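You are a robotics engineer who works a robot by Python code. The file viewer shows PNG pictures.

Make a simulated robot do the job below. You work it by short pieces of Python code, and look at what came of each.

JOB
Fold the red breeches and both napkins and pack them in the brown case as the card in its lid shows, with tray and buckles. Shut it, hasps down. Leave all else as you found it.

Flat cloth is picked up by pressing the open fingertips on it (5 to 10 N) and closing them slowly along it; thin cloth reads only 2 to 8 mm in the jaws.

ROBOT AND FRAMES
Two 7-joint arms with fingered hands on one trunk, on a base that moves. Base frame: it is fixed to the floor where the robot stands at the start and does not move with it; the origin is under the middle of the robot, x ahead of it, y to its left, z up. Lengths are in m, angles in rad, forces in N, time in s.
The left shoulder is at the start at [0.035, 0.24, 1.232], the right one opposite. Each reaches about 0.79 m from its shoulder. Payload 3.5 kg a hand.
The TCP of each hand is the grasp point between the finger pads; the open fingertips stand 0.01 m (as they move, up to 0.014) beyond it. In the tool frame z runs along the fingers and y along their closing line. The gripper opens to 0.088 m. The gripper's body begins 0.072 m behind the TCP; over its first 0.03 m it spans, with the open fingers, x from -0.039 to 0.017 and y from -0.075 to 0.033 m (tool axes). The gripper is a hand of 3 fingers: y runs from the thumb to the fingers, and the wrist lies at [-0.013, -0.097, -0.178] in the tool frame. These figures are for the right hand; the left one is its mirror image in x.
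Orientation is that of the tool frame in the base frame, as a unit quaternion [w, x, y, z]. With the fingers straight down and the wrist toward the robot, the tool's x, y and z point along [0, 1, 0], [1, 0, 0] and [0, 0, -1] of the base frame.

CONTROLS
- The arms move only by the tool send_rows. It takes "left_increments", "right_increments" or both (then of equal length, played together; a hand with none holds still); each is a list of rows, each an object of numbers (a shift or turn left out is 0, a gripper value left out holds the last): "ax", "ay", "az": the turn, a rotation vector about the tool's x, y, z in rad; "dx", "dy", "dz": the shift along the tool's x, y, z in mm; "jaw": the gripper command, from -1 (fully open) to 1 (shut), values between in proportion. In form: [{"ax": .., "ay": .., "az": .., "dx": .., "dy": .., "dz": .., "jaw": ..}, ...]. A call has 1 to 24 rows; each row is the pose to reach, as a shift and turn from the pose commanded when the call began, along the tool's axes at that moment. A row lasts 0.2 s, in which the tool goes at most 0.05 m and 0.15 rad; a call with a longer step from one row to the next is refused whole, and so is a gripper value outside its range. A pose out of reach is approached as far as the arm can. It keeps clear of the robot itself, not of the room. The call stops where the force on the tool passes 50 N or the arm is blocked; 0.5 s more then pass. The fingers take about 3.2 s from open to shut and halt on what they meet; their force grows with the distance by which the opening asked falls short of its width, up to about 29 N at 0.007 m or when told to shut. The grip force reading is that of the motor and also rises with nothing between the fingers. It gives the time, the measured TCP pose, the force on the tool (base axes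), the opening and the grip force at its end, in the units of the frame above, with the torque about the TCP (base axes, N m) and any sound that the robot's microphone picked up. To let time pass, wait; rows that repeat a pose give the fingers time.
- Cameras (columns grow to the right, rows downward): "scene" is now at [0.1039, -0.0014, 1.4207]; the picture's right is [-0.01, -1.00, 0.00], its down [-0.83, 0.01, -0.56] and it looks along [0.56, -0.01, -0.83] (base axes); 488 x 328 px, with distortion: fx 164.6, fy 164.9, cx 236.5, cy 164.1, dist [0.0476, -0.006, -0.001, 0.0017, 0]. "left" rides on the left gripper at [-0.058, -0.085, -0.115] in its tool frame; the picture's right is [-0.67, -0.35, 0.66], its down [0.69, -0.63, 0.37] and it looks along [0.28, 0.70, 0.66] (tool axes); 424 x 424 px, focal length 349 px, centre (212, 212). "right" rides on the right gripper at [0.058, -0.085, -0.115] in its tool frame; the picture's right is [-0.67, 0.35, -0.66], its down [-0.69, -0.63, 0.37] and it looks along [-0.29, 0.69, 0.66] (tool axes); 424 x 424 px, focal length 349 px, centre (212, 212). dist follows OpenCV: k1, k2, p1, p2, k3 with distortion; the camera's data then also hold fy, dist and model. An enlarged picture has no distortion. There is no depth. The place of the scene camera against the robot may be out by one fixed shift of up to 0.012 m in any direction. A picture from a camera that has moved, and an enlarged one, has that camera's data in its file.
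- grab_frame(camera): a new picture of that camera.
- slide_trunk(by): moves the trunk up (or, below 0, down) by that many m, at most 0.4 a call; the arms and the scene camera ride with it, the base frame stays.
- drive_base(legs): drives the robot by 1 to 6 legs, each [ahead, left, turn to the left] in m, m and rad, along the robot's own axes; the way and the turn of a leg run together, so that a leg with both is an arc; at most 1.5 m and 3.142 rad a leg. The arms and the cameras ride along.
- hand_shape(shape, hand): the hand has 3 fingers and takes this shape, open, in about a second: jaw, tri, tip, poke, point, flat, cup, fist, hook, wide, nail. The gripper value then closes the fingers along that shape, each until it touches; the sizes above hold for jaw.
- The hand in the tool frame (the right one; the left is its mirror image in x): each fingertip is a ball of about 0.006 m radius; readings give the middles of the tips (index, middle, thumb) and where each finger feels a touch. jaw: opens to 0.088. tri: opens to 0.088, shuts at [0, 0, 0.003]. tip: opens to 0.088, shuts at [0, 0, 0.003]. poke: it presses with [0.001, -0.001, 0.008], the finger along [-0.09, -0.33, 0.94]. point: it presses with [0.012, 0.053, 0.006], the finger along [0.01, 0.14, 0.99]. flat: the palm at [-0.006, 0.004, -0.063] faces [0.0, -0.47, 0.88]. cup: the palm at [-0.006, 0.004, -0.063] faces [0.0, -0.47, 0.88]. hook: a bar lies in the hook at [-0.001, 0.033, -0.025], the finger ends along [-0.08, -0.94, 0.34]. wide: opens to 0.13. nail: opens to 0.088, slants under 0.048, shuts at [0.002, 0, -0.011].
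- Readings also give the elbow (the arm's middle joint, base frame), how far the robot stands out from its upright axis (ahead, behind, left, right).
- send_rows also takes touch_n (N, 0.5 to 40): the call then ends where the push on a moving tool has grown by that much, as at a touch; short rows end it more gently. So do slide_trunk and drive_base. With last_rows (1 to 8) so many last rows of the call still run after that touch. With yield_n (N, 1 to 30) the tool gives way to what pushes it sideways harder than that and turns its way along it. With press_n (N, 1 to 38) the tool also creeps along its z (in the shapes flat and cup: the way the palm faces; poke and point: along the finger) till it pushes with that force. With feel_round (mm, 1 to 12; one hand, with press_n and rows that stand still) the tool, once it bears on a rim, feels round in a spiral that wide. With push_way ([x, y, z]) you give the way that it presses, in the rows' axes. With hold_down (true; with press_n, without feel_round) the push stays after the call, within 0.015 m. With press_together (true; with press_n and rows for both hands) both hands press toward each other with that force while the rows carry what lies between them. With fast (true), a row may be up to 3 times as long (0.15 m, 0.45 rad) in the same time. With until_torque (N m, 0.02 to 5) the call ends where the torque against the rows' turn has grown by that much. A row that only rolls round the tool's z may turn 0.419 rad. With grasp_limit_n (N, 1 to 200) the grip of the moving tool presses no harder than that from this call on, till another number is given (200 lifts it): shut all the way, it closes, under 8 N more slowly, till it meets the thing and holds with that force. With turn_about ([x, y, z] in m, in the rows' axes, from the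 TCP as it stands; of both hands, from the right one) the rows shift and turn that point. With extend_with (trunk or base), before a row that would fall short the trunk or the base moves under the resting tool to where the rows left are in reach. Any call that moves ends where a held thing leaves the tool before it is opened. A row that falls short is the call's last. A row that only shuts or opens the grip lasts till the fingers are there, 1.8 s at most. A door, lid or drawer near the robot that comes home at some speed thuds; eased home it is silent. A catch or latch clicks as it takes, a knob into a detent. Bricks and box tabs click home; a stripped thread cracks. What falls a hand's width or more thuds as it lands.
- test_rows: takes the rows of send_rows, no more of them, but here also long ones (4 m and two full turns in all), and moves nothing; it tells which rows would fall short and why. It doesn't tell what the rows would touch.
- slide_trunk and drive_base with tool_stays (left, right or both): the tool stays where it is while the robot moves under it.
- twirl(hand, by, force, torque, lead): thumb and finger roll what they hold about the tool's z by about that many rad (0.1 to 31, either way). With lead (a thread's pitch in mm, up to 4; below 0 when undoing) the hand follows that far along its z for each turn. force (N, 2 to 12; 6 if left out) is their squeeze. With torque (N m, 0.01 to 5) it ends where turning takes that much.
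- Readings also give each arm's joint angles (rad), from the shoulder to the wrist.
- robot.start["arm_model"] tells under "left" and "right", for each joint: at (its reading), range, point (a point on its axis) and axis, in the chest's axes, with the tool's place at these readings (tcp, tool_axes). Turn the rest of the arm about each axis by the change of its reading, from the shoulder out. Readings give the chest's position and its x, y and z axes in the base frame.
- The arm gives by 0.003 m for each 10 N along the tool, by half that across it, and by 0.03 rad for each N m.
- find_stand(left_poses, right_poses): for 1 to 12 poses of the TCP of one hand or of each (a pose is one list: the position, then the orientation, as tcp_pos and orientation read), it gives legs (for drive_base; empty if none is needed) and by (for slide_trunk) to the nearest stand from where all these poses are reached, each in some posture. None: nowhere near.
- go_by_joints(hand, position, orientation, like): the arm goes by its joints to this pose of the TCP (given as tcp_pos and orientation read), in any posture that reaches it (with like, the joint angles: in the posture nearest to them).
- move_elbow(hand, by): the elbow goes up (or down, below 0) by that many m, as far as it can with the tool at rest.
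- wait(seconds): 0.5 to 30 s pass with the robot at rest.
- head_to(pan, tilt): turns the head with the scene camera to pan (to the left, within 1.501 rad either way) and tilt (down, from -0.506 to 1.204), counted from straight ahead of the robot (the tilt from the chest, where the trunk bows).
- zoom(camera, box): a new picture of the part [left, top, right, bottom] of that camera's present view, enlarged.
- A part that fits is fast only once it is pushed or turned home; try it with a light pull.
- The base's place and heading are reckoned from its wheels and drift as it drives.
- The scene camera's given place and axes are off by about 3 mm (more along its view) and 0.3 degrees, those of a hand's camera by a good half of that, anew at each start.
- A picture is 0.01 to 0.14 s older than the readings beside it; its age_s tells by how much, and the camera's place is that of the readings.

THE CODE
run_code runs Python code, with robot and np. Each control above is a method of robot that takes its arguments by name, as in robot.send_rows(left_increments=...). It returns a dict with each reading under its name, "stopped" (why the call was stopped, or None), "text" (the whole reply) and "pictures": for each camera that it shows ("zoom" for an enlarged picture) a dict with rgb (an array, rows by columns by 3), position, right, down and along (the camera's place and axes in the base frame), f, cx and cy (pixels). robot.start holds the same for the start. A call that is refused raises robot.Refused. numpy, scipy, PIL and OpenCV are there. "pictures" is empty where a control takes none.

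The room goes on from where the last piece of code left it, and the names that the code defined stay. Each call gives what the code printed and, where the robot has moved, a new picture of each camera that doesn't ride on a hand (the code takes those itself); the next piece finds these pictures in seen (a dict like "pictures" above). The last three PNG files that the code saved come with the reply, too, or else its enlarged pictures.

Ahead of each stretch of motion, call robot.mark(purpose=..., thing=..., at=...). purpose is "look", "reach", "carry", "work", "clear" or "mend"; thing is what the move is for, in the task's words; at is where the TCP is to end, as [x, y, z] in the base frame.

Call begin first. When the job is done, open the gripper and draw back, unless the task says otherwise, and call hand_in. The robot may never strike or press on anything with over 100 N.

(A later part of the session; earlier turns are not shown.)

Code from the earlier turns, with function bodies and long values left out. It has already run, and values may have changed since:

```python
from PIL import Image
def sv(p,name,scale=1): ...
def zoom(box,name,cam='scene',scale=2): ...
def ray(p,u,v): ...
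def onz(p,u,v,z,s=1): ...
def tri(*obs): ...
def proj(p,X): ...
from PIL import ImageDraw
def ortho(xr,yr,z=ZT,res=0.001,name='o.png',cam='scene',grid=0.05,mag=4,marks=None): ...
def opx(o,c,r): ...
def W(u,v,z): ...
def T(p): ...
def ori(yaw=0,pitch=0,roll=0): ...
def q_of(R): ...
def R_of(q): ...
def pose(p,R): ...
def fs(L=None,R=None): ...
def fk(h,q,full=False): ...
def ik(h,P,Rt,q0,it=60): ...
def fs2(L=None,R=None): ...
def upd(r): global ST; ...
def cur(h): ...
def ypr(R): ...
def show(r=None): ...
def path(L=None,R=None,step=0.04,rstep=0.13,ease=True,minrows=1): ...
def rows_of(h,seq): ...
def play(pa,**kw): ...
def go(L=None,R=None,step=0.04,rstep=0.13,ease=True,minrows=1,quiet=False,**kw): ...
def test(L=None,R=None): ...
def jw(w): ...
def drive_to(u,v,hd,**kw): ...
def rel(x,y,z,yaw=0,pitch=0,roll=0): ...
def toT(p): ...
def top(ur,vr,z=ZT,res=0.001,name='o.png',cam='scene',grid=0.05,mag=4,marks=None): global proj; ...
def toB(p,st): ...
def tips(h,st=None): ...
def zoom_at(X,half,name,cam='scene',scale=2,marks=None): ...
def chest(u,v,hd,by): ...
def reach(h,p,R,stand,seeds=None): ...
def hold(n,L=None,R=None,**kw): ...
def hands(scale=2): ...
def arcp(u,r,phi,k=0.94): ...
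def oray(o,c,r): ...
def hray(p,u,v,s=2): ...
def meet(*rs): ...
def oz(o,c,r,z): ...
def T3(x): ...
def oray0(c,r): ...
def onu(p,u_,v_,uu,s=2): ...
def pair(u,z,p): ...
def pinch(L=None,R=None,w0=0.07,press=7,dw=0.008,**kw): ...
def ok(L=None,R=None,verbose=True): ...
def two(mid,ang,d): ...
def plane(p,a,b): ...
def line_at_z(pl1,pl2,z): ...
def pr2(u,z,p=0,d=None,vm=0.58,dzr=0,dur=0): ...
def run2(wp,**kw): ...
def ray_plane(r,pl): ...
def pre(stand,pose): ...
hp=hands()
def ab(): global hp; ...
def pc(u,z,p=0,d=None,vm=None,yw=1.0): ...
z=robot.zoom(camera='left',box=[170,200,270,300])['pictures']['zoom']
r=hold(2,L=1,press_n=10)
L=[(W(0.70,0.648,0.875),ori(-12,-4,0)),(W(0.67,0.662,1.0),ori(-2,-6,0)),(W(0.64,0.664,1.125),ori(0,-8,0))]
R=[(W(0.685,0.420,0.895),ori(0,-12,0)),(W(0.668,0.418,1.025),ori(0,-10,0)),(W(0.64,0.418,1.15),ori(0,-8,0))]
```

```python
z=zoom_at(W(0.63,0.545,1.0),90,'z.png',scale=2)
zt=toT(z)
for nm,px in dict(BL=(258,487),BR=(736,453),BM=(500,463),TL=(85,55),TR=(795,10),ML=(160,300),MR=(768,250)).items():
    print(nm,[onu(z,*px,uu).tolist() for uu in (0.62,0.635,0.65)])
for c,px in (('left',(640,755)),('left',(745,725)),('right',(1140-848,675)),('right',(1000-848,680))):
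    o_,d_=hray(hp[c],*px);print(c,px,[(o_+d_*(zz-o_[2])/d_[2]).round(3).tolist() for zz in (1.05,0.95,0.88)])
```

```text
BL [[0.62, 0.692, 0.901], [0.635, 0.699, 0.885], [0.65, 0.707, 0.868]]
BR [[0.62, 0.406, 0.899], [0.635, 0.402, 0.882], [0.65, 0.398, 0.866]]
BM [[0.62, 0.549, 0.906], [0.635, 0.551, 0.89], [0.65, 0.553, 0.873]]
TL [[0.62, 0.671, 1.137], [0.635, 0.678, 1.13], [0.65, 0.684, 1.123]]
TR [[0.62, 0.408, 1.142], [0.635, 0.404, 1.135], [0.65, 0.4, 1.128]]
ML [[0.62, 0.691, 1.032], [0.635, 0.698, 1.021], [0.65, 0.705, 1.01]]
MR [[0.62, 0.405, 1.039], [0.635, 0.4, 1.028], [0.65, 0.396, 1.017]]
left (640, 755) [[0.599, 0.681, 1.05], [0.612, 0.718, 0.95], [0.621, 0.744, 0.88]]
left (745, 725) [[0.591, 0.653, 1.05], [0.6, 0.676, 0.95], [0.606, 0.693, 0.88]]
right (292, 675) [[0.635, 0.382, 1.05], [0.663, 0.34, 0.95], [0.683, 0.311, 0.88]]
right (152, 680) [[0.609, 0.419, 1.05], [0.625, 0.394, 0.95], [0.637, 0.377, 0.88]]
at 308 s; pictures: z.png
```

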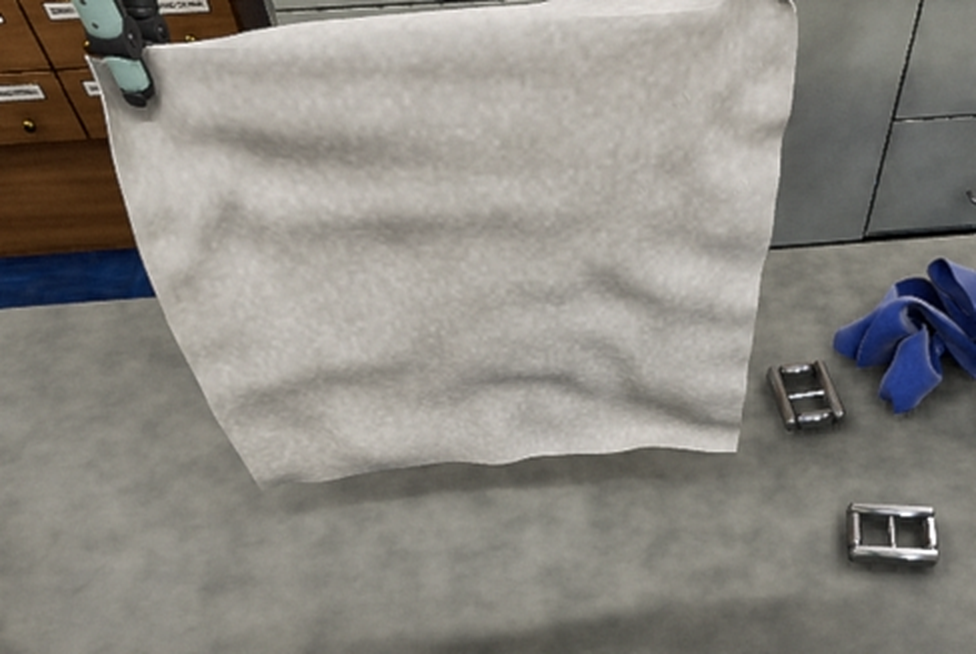

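```python
def sim2d(Lh,wps,ell=0.015,mu=0.9,th=0.004,v=0.12,snaps=None):
    """wps: list of (u,z,pitch); z = TCP height above the surface; returns snapshots at each waypoint"""
    n=int(round(Lh/0.008));ds=Lh/n;g=9.81;B=g*ell**3
    u0,z0,p0=wps[0];x=np.stack([np.full(n+1,u0),z0-np.arange(n+1)*ds],1).astype(float);vel=np.zeros_like(x)
    ks=3e5*ds**0; m=ds; kS=ks*m; kc=1.2e5*m; dt=4e-4
    I,J=np.triu_indices(n+1,1);sel=(J-I>=2)
    out=[];wps=[wps[0]]+list(wps)+[wps[-1]]
    P_i,S_j=np.meshgrid(np.arange(n+1),np.arange(n),indexing='ij');far=(np.abs(P_i-S_j-0.5)>2)
    for a,b in zip(wps[:-1],wps[1:]):
        a=np.array(a,float);b=np.array(b,float);Tt=max(np.linalg.norm((b-a)[:2])/v,0.4 if np.allclose(a,b) else 0.1);N=int(Tt/dt)
        for k in range(N):
            h=a+(b-a)*(k+1)/N;p=np.radians(h[2]);x[0]=h[:2];x[1]=h[:2]+ds*np.array([np.sin(p),-np.cos(p)]);vel[:2]=0
            e=x[1:]-x[:-1];l=np.linalg.norm(e,axis=1);t=e/l[:,None];F=np.zeros_like(x);F[:,1]-=g*m
            f=(kS*(l-ds)+m*60*((vel[1:]-vel[:-1])*t).sum(1))[:,None]*t;F[:-1]+=f;F[1:]-=f
            ang=np.arctan2(t[:-1,0]*t[1:,1]-t[:-1,1]*t[1:,0],(t[:-1]*t[1:]).sum(1));M=B*ang/ds
            nr=np.stack([-t[:,1],t[:,0]],1)/l[:,None]
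            F[:-2]-=M[:,None]*nr[:-1];F[1:-1]+=M[:,None]*(nr[:-1]+nr[1:]);F[2:]-=M[:,None]*nr[1:]
            pen=np.maximum(th/2-x[:,1],0);Fn=np.maximum(kc*pen-m*200*vel[:,1]*(pen>0),0)*(pen>0);F[:,1]+=Fn
            F[:,0]-=np.clip(m*vel[:,0]/dt*0.8,-mu*Fn,mu*Fn)
            if k%8==0:
                d=x[:,None]-x[None,:-1];s=np.clip((d*t[None]).sum(2)/l[None],0,1);dd=np.linalg.norm(d-s[...,None]*e[None],axis=2)
                ci,cj=np.nonzero(far&(dd<th*1.6))
            if len(ci):
                d=x[ci]-x[cj];s=np.clip((d*t[cj]).sum(1)/l[cj],0,1);r_=d-s[:,None]*e[cj];dd=np.linalg.norm(r_,axis=1)+1e-9;nn=r_/dd[:,None]
                rv=vel[ci]-vel[cj]*(1-s[:,None])-vel[cj+1]*s[:,None];vn=(rv*nn).sum(1)
                fn=np.maximum(0.3*kc*(th-dd)-m*40*vn,0)*(dd<th);tt=np.stack([-nn[:,1],nn[:,0]],1);ft=-np.clip(0.15*m*(rv*tt).sum(1)/dt,-mu*fn,mu*fn)
                fc=fn[:,None]*nn+ft[:,None]*tt;np.add.at(F,ci,fc);np.add.at(F,cj,-fc*(1-s[:,None]));np.add.at(F,cj+1,-fc*s[:,None])
            vel=vel*(1-8*dt)+F/m*dt;x=x+vel*dt
        out.append(x.copy())
    return out[1:]
def draw2d(sets,name,xr=(-0.08,0.16),zr=(0,0.28),sc=1500):
    w=int((xr[1]-xr[0])*sc);h=int((zr[1]-zr[0])*sc);im=Image.new('RGB',(w*min(len(sets),4),h*((len(sets)+3)//4)),'white');d=ImageDraw.Draw(im)
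    for i,(lab,S) in enumerate(sets):
        ox,oy=w*(i%4),h*(i//4)
        for gx in np.arange(-0.05,0.16,0.05): d.line([(ox+(gx-xr[0])*sc,oy),(ox+(gx-xr[0])*sc,oy+h)],fill=(225,225,225))
        for k,x in enumerate(S):
            c=(0,0,0) if k==len(S)-1 else (255-int(200*k/len(S)),120,int(255*k/len(S)))
            d.line([(ox+(a-xr[0])*sc,oy+h-3-(b-zr[0])*sc) for a,b in x],fill=c,width=2 if k==len(S)-1 else 1)
        d.text((ox+5,oy+5),lab,fill='black')
    im.save(name)
def zpath(Lh,t=0.098):
    r1=Lh-t;r2=Lh-2*t
    return [(-0.008,Lh+0.008,0),(0.025,Lh-0.008,0),(0.07,Lh-0.052,5),(t+0.022,r1-0.018,10),(t-0.035,r1-0.018,0),(t-0.080,np.sqrt((r1-0.014)**2-0.080**2),-12),(0.0,max(r2+0.012,0.05),-22),(r2*0.6,max(r2*0.62,0.028),-30),(r2-0.006,0.018,-35)]
import time;t0=time.time();sets=[]
for Lh in (0.233,0.262):
    for ell in (0.012,0.02):
        S=sim2d(Lh,zpath(Lh),ell);x=S[-1];sets.append(('L%.3f l%.3f u %.3f..%.3f edge %.3f'%(Lh,ell,x[:,0].min(),x[:,0].max(),x[-1,0]),S))
draw2d(sets,'s.png');print(time.time()-t0,[s[0] for s in sets])
```

```text
3.0010199546813965 ['L0.233 l0.012 u -0.008..0.087 edge -0.008', 'L0.233 l0.020 u -0.010..0.085 edge -0.010', 'L0.262 l0.012 u -0.026..0.080 edge -0.026', 'L0.262 l0.020 u -0.024..0.085 edge -0.024']
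at 308 s; pictures: s.png
```

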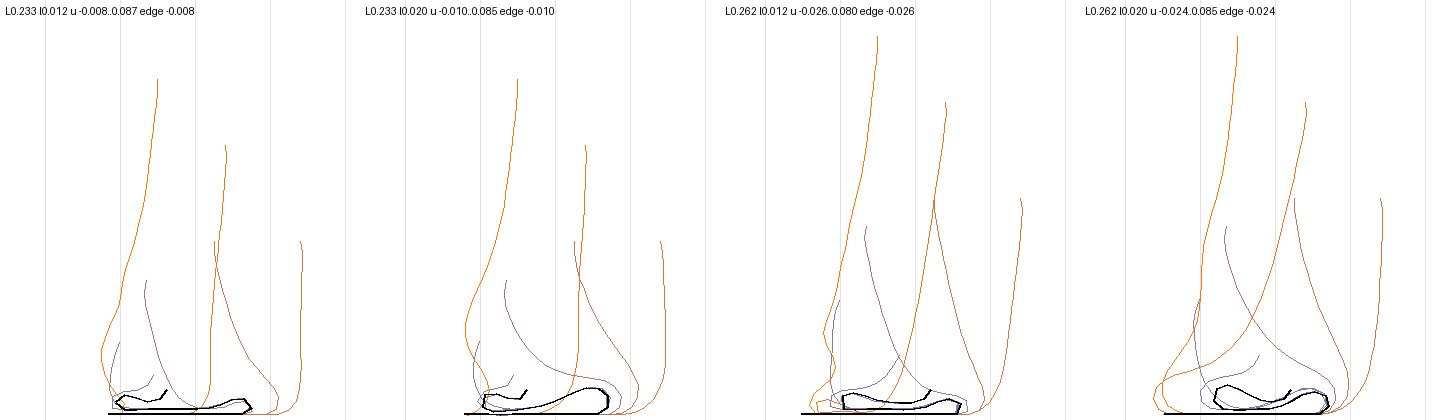

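```python
S1=(0.11,0.02,-6)
dw=0.246
def pz(uL,zL,uR,zR,p,vm=-0.120,yw=1.0,d=None,pR=None):
    d=d or dw;s=np.sin(np.radians(yw))*d/2
    return (W(uL-s,vm+d/2,zL),ori(yw,p,0)),(W(uR+s,vm-d/2,zR),ori(yw,p if pR is None else pR,0))
La,Ra=pz(0.645,1.208,0.645,1.237,-5,vm=-0.11)
Lp,Rp=pre(S1,La),pre(S1,Ra);print(T(Lp[0]),T(Rp[0]))
robot.mark(purpose='carry',thing='white napkin',at=[float(x) for x in Ra[0]])
r=run2([(Lp,Rp)],step=0.03)
if r is not None and not r['stopped']:
    zoom_at((Lp[0]+Rp[0])/2-np.array([0,0,0.15]),100,'z.png',scale=2)
```

```text
[0.6248 0.5614 1.208 ] [0.6511 0.3168 1.237 ]
t 310.2 stopped: None
  left T [0.6248 0.5608 1.2074] ypr [ 5.9 -4.8  0.4] F [-0.6, -0.7, -0.9] w 0.0 g 29.2 elb [0.43 0.82 1.31] q [ 2.12  0.8  -1.22  1.48  2.2  -2.09  1.96]
  right T [0.6502 0.3171 1.2374] ypr [ 6.2 -4.8 -0. ] F [0.1, 3.0, -0.4] w 0.0 g 28.9 elb [0.36 0.12 1.32] q [ 2.2   1.16 -1.44  1.44  2.27 -1.73  1.18]
  base [0.0935 0.5206] -0.9 chest [0.1113 0.5198 1.1407] bow 0.152 trunk [-0.218, 0.236] out [0.6, 0.26, 0.36, 0.46]
  > left joints allow a turn about the tool's z of: [1.92, -0.873]
  > right joints allow a turn about the tool's z of: [1.396, -1.222]
at 311 s; pictures: scene, z.png
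```

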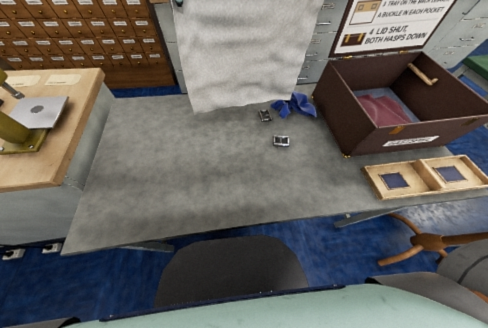

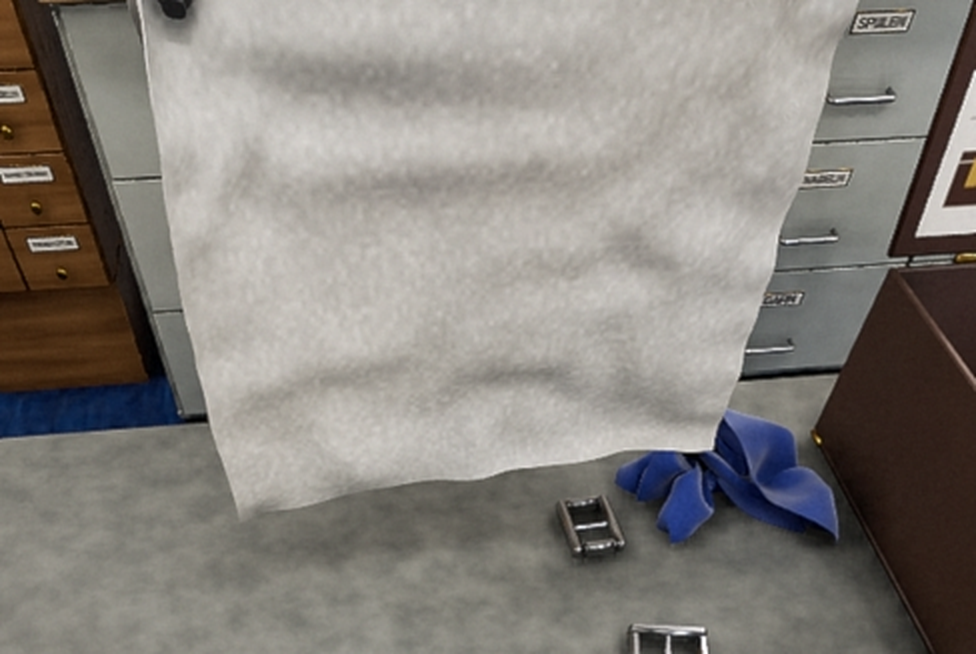

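```python
r=drive_to(0.11,0.025,-6)
o=top((0.45,0.95),(-0.40,0.16),z=0.952,res=0.0007,name='o.png');ab()
```

```text
t 314.2 stopped: None
  left T [0.6391 0.0131 1.2075] ypr [ 0.8 -4.9  0.5] F [-1.1, -1.5, 0.0] w 0.0 g 28.7 elb [0.47 0.29 1.31] q [ 2.12  0.79 -1.23  1.48  2.2  -2.09  1.97]
  right T [ 0.6412 -0.2317  1.2372] ypr [ 0.7 -4.8 -0.1] F [0.6, 1.4, -1.7] w 0.0 g 29.4 elb [ 0.33 -0.4   1.32] q [ 2.2   1.16 -1.44  1.44  2.27 -1.73  1.18]
  base [0.109  0.0251] -6.4 chest [0.1245 0.0219 1.1407] bow 0.153 trunk [-0.218, 0.237] out [0.6, 0.26, 0.36, 0.46]
at 315 s; pictures: scene, o.png, ab.png
```

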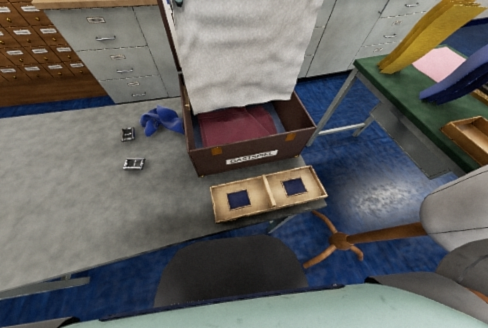

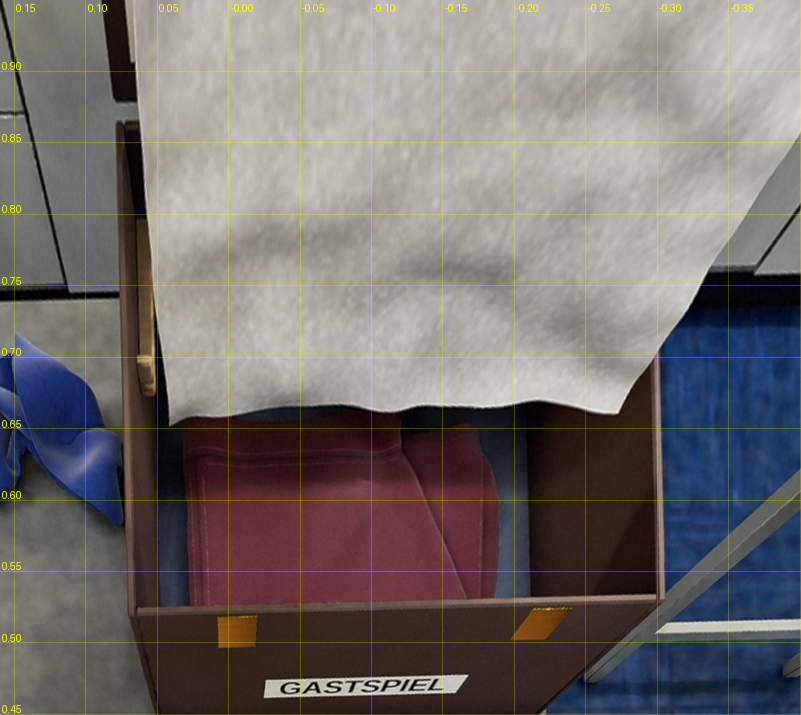

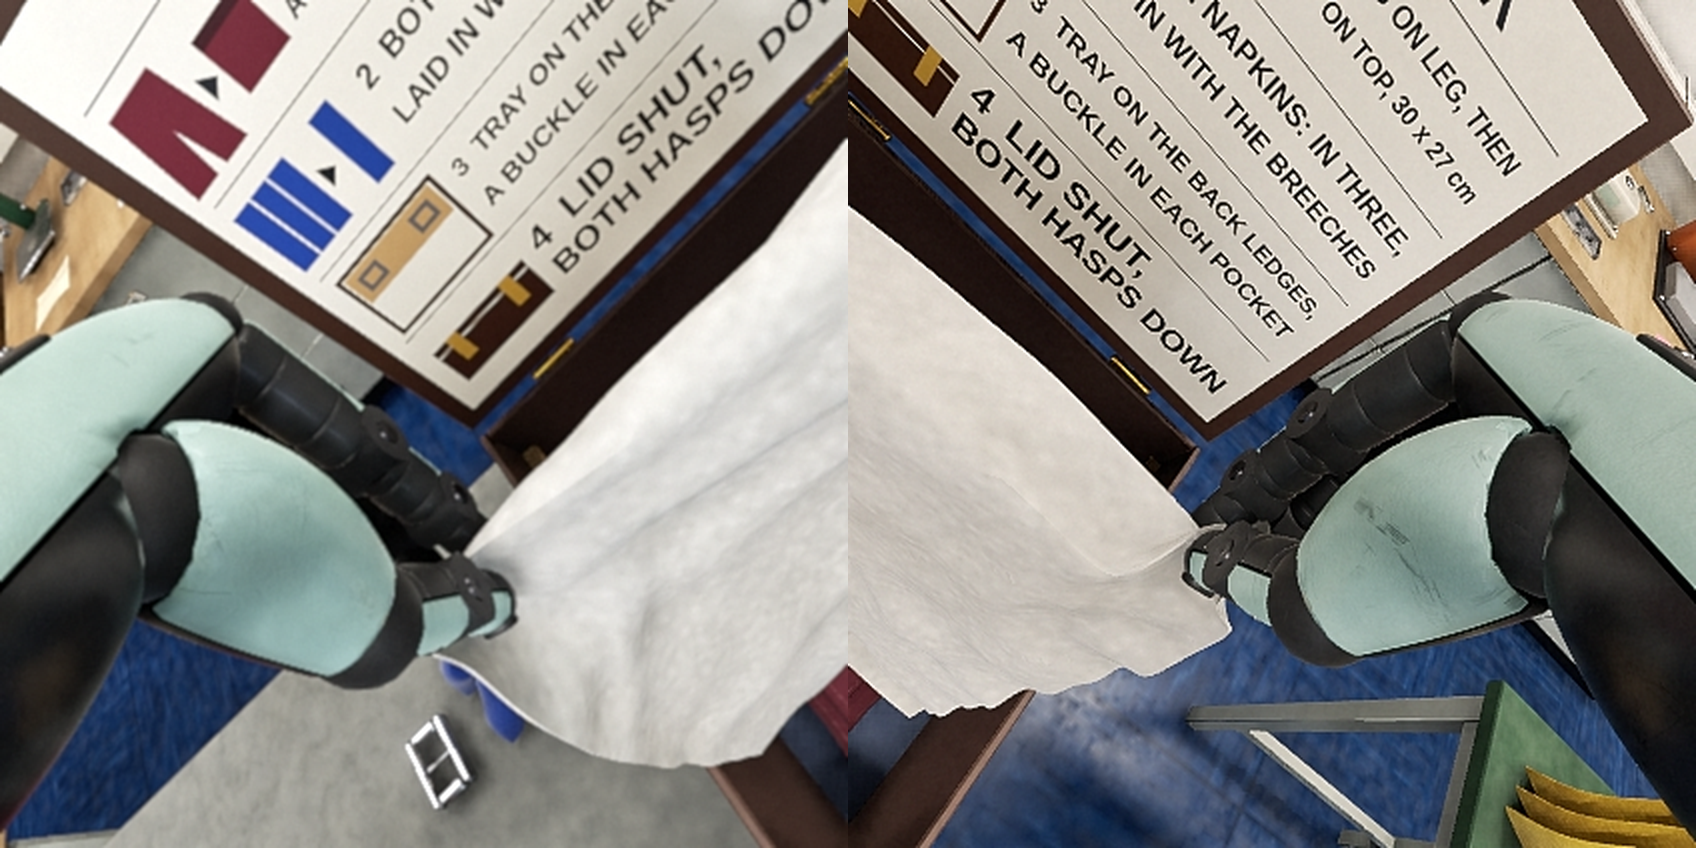

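```python
ZS=0.816
def pz(uL,hL,uR,hR,p,rl=0,vm=-0.118,yw=1.0,d=None):
    d=d or dw;s=np.sin(np.radians(yw))*d/2
    return (W(uL-s,vm+d/2,ZS+hL),ori(yw,p,rl)),(W(uR+s,vm-d/2,ZS+hR),ori(yw,p,-rl))
LL,LR=0.233,0.262
def s1(u,dh,p,rl=0): return pz(u,LL+dh,u,LR+dh,p,rl)
wa=[s1(0.636,0.06,-4),s1(0.642,0.012,-3)]
wb=[s1(0.667,-0.004,-2),s1(0.707,-0.016,2,2),s1(0.757,-0.056,8,4),s1(0.803,-0.114,14,6)]
robot.mark(purpose='work',thing='white napkin',at=[float(x) for x in wb[-1][1][0]])
al=wa+wb
if ok([w[0] for w in al],[w[1] for w in al]):
    r=run2(wa,step=0.03,quiet=True);r=run2(wb,step=0.016)
    o=top((0.55,0.85),(-0.32,0.08),z=0.818,res=0.0004,name='o.png',mag=5);ab()
```

```text
t 321.5 stopped: None
  left T [0.8006 0.0061 0.9364] ypr [ 1.2 14.4  6.1] F [-0.9, -2.6, -1.6] w 0.0 g 29.1 elb [0.51 0.24 1.13] q [ 1.6   0.51 -1.38  1.2   1.06 -1.44  1.75]
  right T [ 0.8056 -0.2419  0.9642] ypr [ 1.  13.7 -6.1] F [0.6, 3.3, -2.4] w 0.0 g 29.1 elb [ 0.41 -0.37  1.17] q [ 1.63  0.86 -1.5   1.25  1.19 -0.88  1.15]
  base [0.1091 0.0252] -6.4 chest [0.1252 0.0223 1.1405] bow 0.153 trunk [-0.218, 0.237] out [0.76, 0.26, 0.33, 0.43]
  > left joints allow a turn about the tool's z of: [1.571, -0.873]
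  > right joints allow a turn about the tool's z of: [1.396, -0.349]
at 322 s; pictures: scene, o.png, ab.png
```

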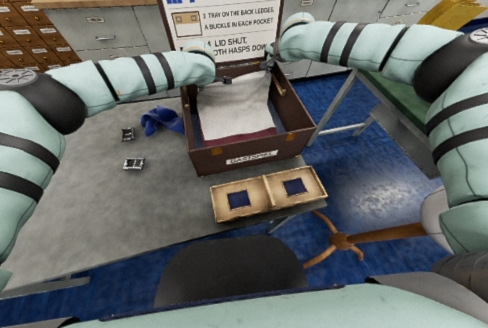

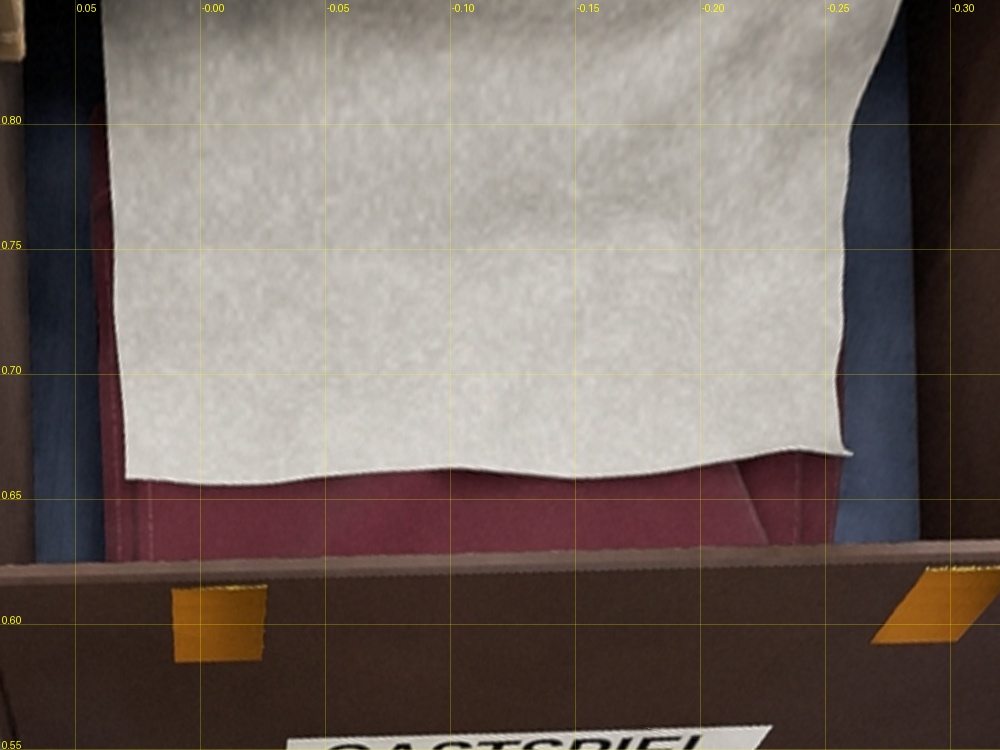

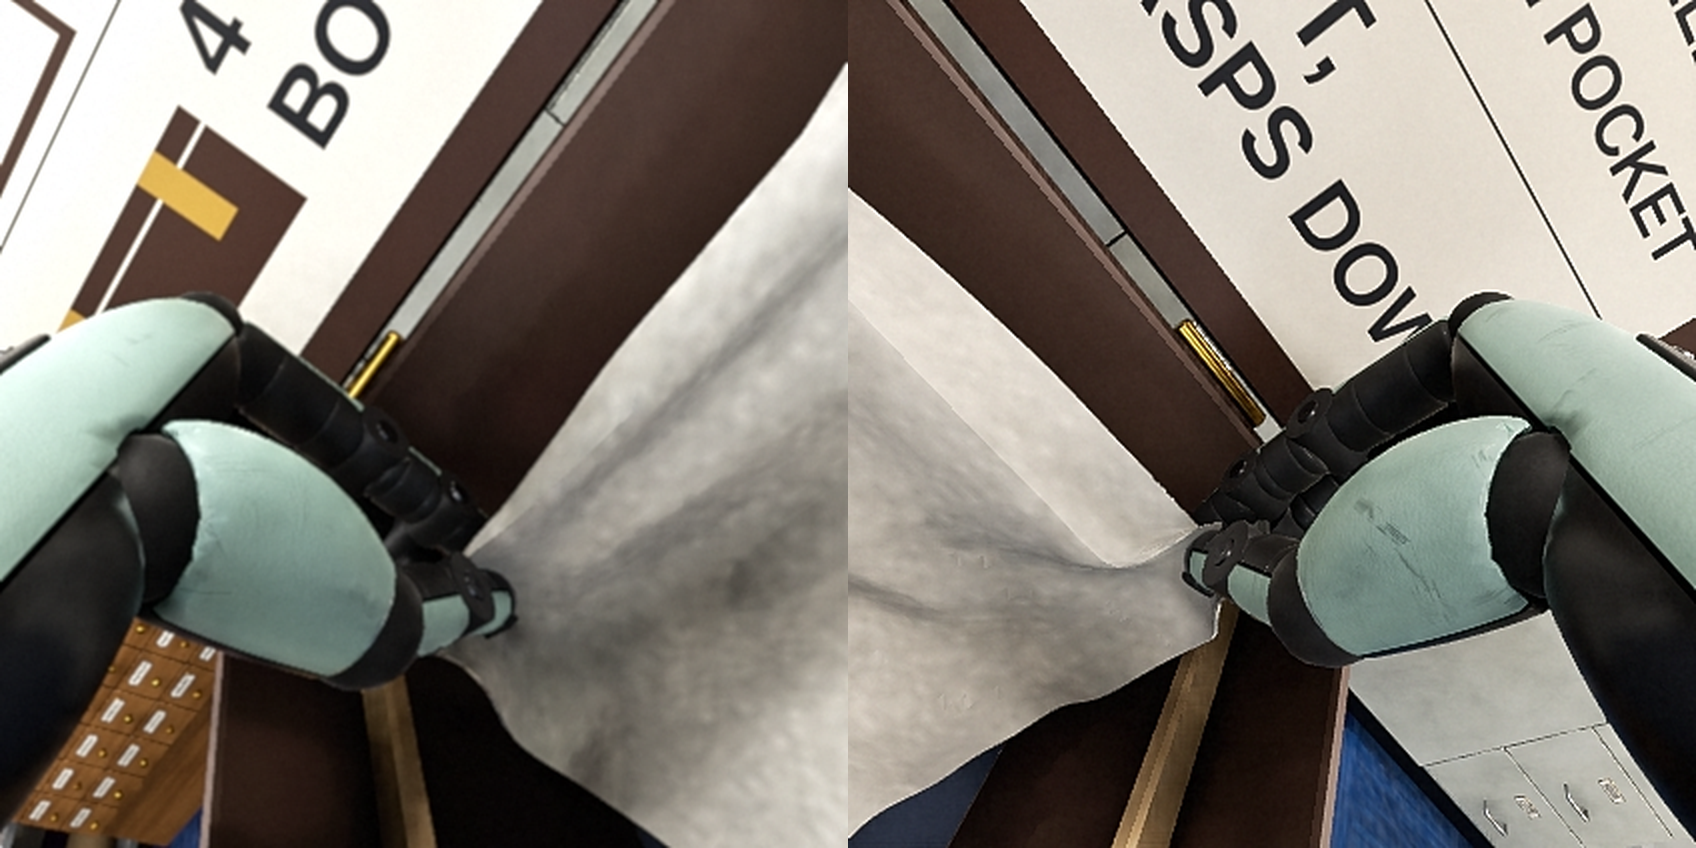

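```python
def stage2(Lh,t=0.099,sl=0.016):
    r1=Lh-t;r2=Lh-2*t
    return [(t+0.012,r1-0.020,8),(t-0.035,r1-0.022,0),(t-0.078,np.sqrt((r1-sl)**2-0.078**2),-12),(0.002,max(r2+0.012,0.052),-22),(r2*0.6,max(r2*0.62,0.032),-30),(r2-0.004,0.021,-35)]
def pre_path(Lh0,dL): return [(-0.004,Lh0+dL+0.004,0),(0.012,Lh0+dL-0.003,0),(0.05,Lh0-0.016,2),(0.10,Lh0-0.056,8),(0.143,Lh0-0.113,14)]
sets=[]
for Lh in (0.233,0.262):
    for dL,ell in ((0,0.012),(0,0.02),(0.012,0.015),(-0.008,0.015)):
        S=sim2d(Lh+dL,pre_path(Lh,dL)+stage2(Lh),ell,v=0.06);x=S[-1];e=x[-1,0]
        k=int(np.argmax(x[len(x)//3:,0]))+len(x)//3
        sets.append(('L%.3f+%.3f l%.3f e %.3f f1 %.3f f2 %.3f'%(Lh,dL,ell,e,x[k,0],x[:k,0].min()),S))
draw2d(sets,'s.png');print(*[s[0] for s in sets],sep='\n')
```

```text
L0.233+0.000 l0.012 e -0.002 f1 0.093 f2 0.001
L0.233+0.000 l0.020 e -0.003 f1 0.090 f2 0.003
L0.233+0.012 l0.015 e -0.004 f1 0.097 f2 0.001
L0.233+-0.008 l0.015 e 0.001 f1 0.088 f2 -0.000
L0.262+0.000 l0.012 e -0.003 f1 0.092 f2 0.002
L0.262+0.000 l0.020 e 0.005 f1 0.097 f2 0.006
L0.262+0.012 l0.015 e -0.005 f1 0.095 f2 0.002
L0.262+-0.008 l0.015 e -0.000 f1 0.090 f2 0.004
at 322 s; pictures: s.png
```

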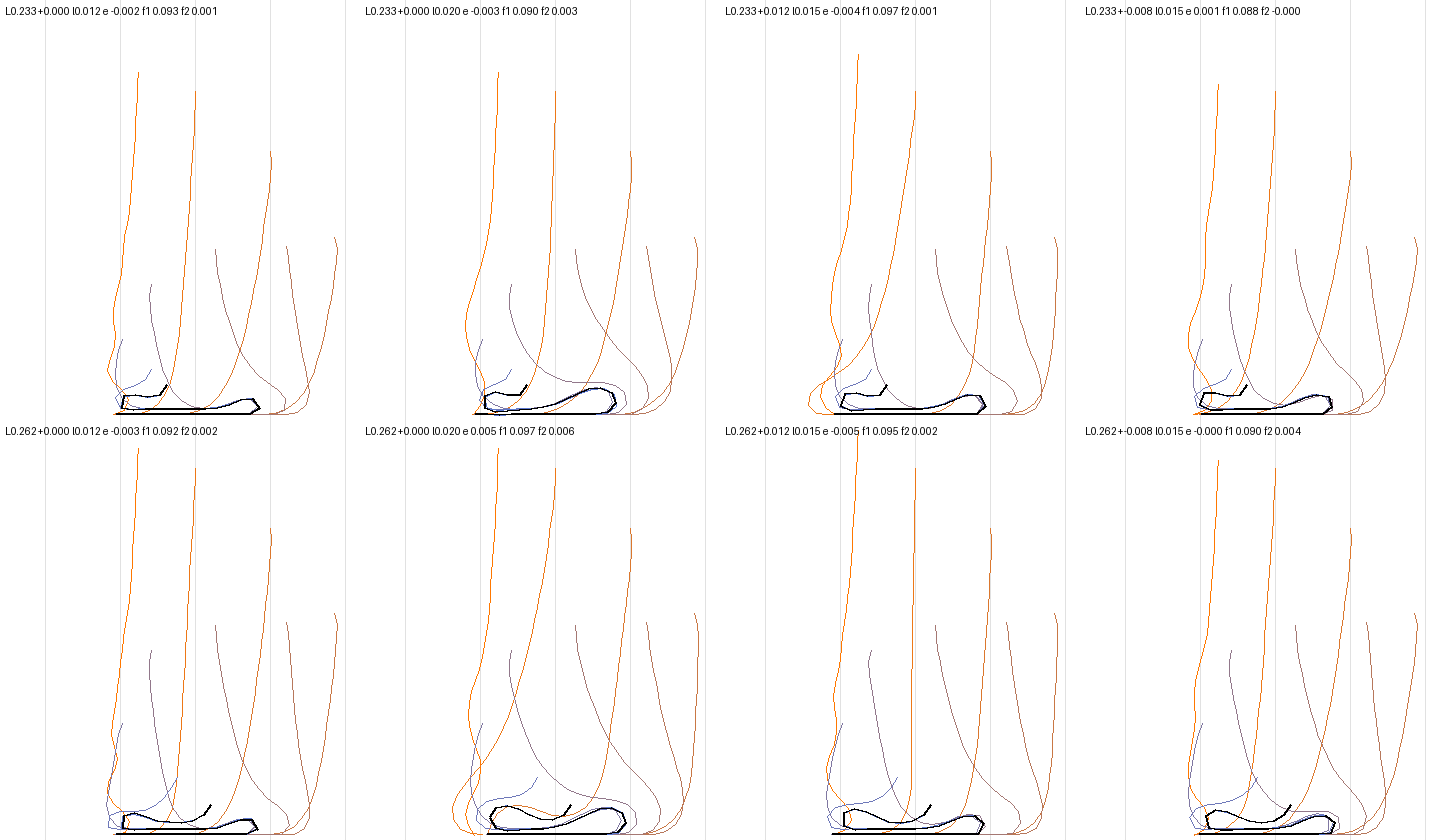

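```python
eL,eR=0.659,0.663
def zw(i,rl):
    a,b=stage2(LL)[i],stage2(LR)[i];return pz(eL+a[0],a[1],eR+b[0],b[1],a[2],rl)
wp=[zw(0,6),zw(1,7),zw(2,8),zw(3,9)]
robot.mark(purpose='work',thing='white napkin',at=[float(x) for x in zw(5,12)[1][0]])
r=run2(wp,step=0.016,rstep=0.08)
zoom_at(W(0.70,-0.11,0.84),55,'z.png',scale=2);ab()
```

```text
t 325.3 stopped: None
  left T [0.6583 0.0055 0.8686] ypr [  0.8 -22.4   8.9] F [0.0, -0.3, -1.4] w 0.0 g 28.9 elb [0.51 0.24 1.11] q [ 1.55  0.49 -1.36  1.29  1.76 -1.81  1.81]
  right T [ 0.6671 -0.2406  0.8912] ypr [  1.1 -21.8  -9. ] F [0.2, -0.2, 0.5] w 0.0 g 28.9 elb [ 0.41 -0.38  1.18] q [ 1.66  0.89 -1.62  1.4   1.82 -1.38  1.17]
  base [0.1091 0.0252] -6.4 chest [0.1254 0.0222 1.1401] bow 0.154 trunk [-0.218, 0.237] out [0.65, 0.26, 0.33, 0.44]
  > left joints allow a turn about the tool's z of: [1.745, -1.047]
  > right joints allow a turn about the tool's z of: [1.571, -1.396]
at 325 s; pictures: scene, z.png, ab.png
```

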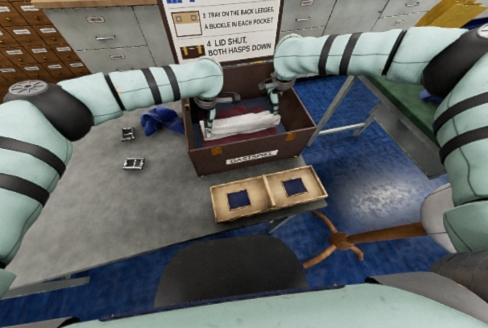

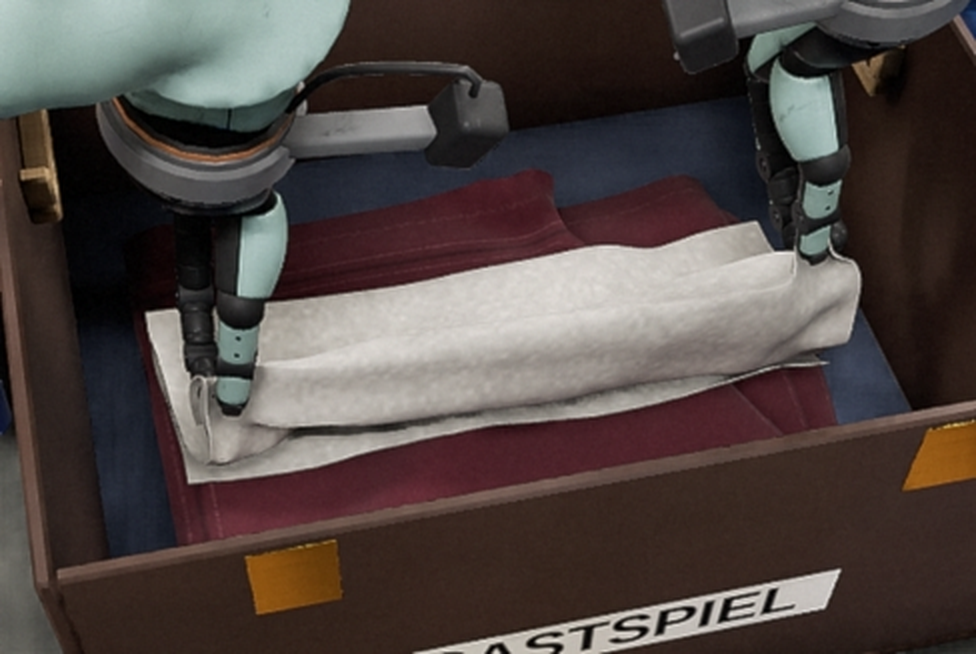

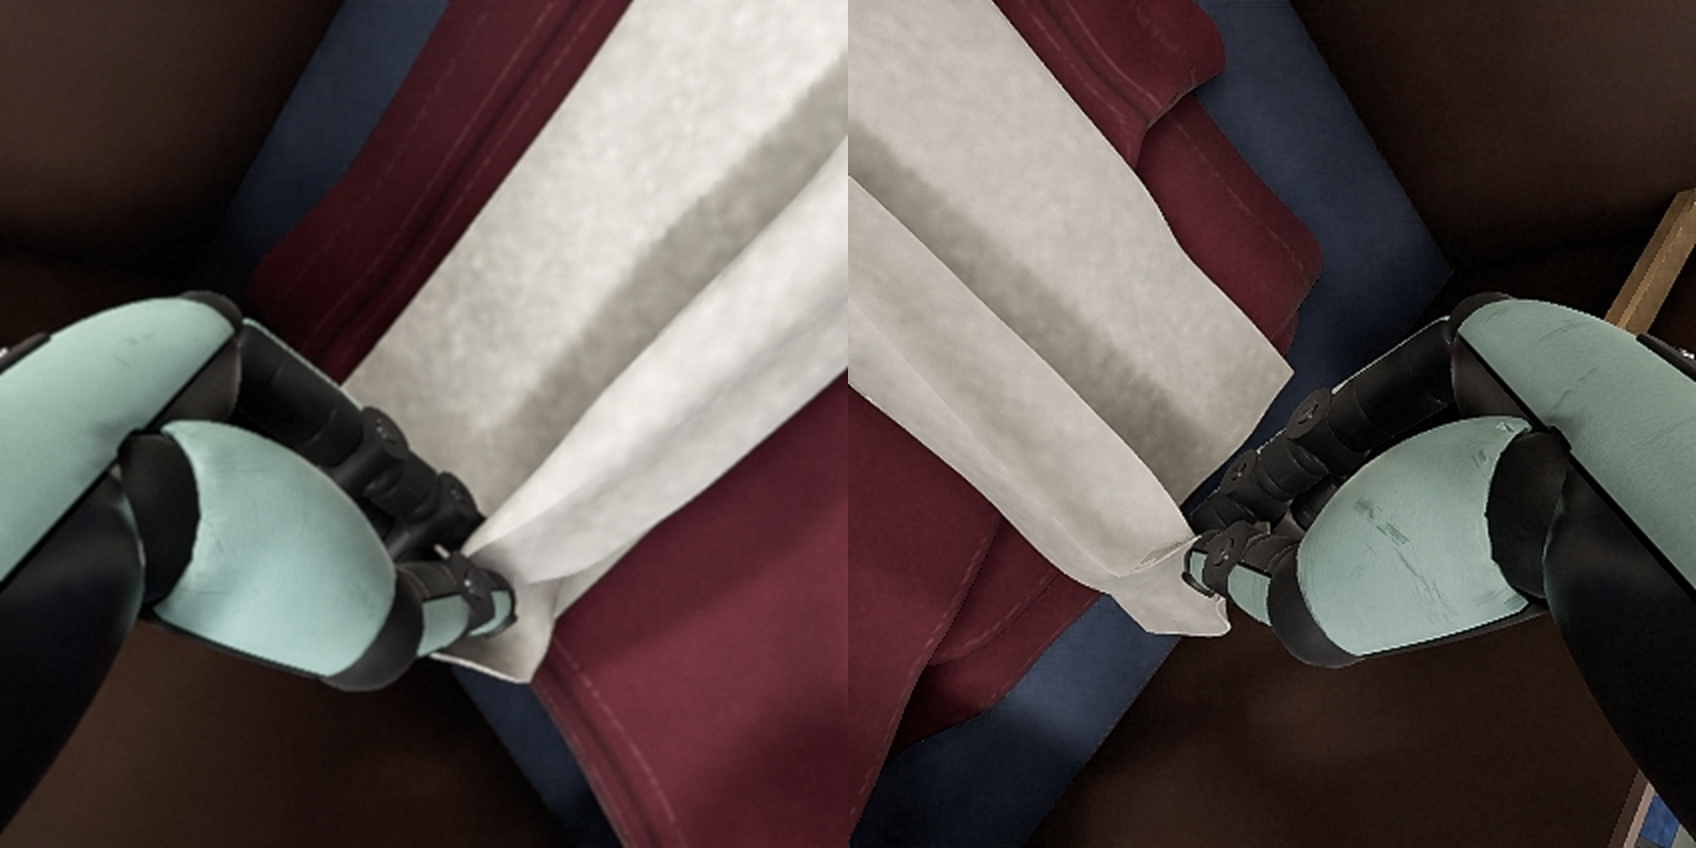

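```python
def atz(p,px,z):
    o_,d_=hray(p,*px);return (o_+d_*(z-o_[2])/d_[2]).round(3)
for c,px in (('left',(345,382)),('left',(630,0)),('right',(1293-848,371)),('right',(1140-848,175)),('right',(995-848,0))):
    print(c,px,atz(hp[c],px,0.824))
wp=[zw(4,11),zw(5,12)]
print([(T(w[0][0]).round(3),T(w[1][0]).round(3)) for w in wp])
r=run2(wp,step=0.012,rstep=0.07)
o=top((0.60,0.85),(-0.32,0.08),z=0.826,res=0.0004,name='o.png',mag=5);ab()
```

```text
left (345, 382) [0.739 0.029 0.824]
left (630, 0) [ 0.741 -0.103  0.824]
right (445, 371) [ 0.747 -0.253  0.824]
right (292, 175) [ 0.746 -0.172  0.824]
right (147, 0) [ 0.743 -0.116  0.824]
[(array([0.678, 0.005, 0.848]), array([ 0.704, -0.241,  0.856])), (array([0.688, 0.005, 0.837]), array([ 0.725, -0.241,  0.837]))]
  NOT OK: right hand would fall short: row 3 (row 3: the arm is stretched; short by 0.008 m and 0.017 rad; the last pose is in reach with the trunk moved by -0.1 m; with extend_with the robot looks for a place from which the rows are in reach)
at 325 s; pictures: scene, o.png, ab.png
```

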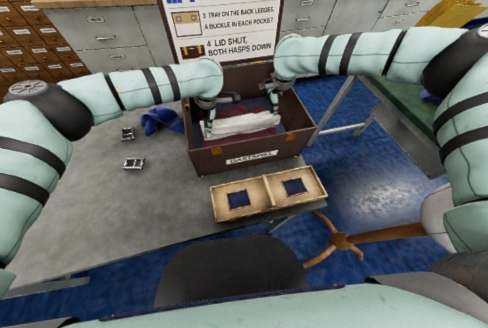

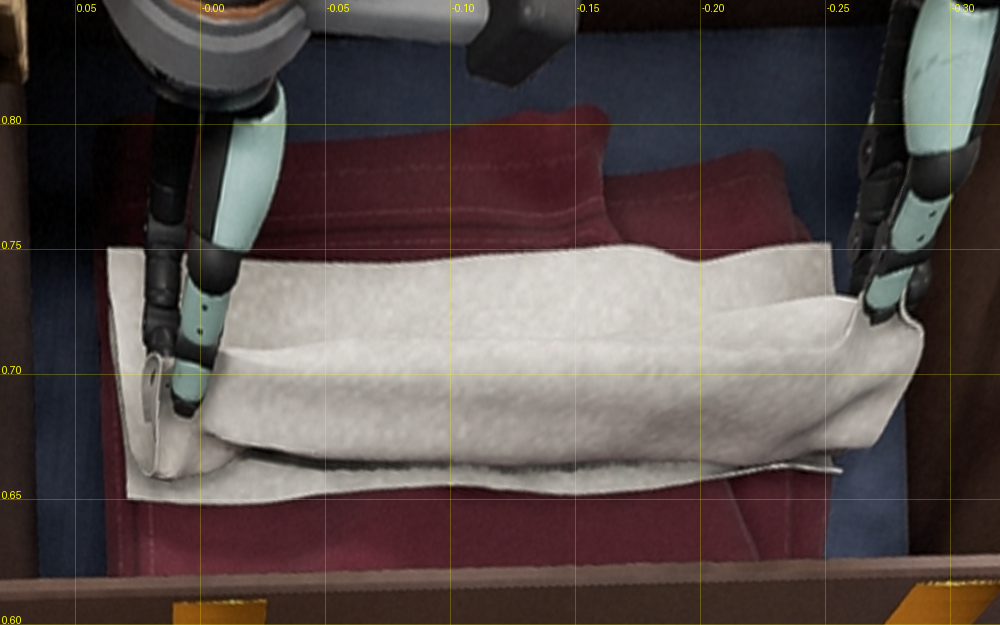

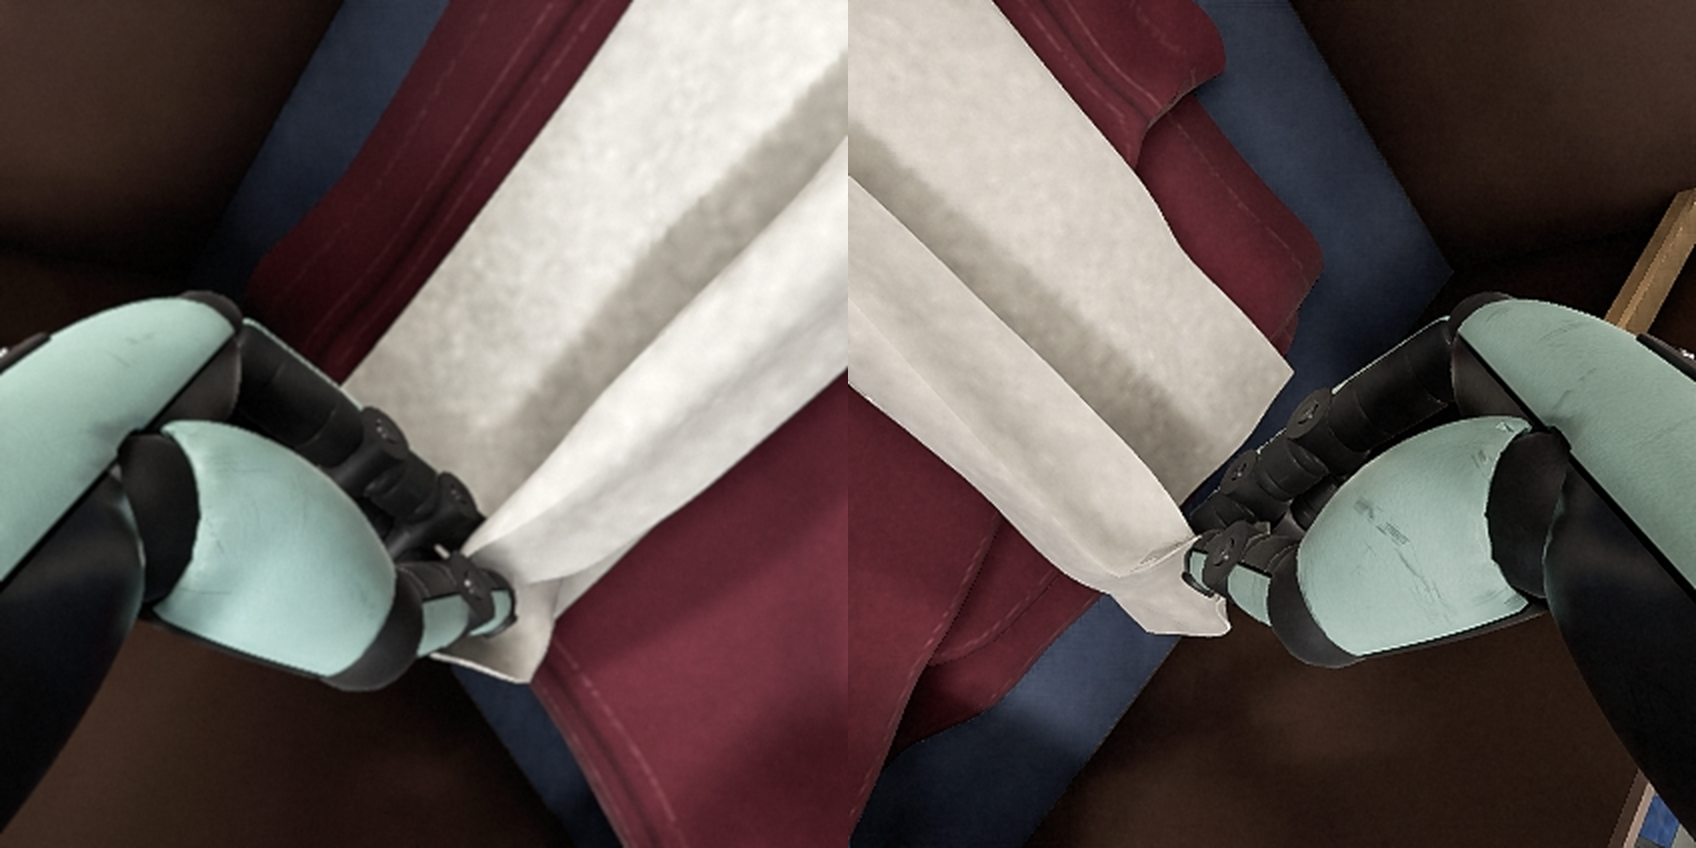

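```python
L=[(W(0.672,0.005,0.849),ori(1,-31,11)),(W(0.686,0.005,0.838),ori(1,-38,12))]
R=[(W(0.698,-0.241,0.857),ori(1,-25,-11)),(W(0.722,-0.240,0.837),ori(1,-26,-12))]
if ok(L,R):
    r=go(L,R,step=0.012,rstep=0.07)
    o=top((0.60,0.85),(-0.32,0.08),z=0.826,res=0.0004,name='o.png',mag=5);ab()
```

```text
t 327.9 stopped: None
  left T [0.6883 0.0038 0.8376] ypr [  0.9 -38.   12.1] F [-0.6, 0.1, -0.6] w 0.0 g 29.2 elb [0.48 0.13 1.09] q [ 1.58  0.1  -1.28  0.36  1.91 -1.87  1.31]
  right T [ 0.7222 -0.2402  0.837 ] ypr [  0.8 -25.9 -12. ] F [0.0, -0.3, 0.6] w 0.0 g 29.2 elb [ 0.45 -0.3   1.12] q [ 1.57  0.56 -1.58  0.8   1.87 -1.41  0.89]
  base [0.1091 0.0252] -6.4 chest [0.1254 0.022  1.1401] bow 0.154 trunk [-0.218, 0.237] out [0.71, 0.26, 0.31, 0.36]
  > left joints allow a turn about the tool's z of: [0.698, 0.0]
  > right joints allow a turn about the tool's z of: [0.698, -0.524]
at 328 s; pictures: scene, o.png, ab.png
```

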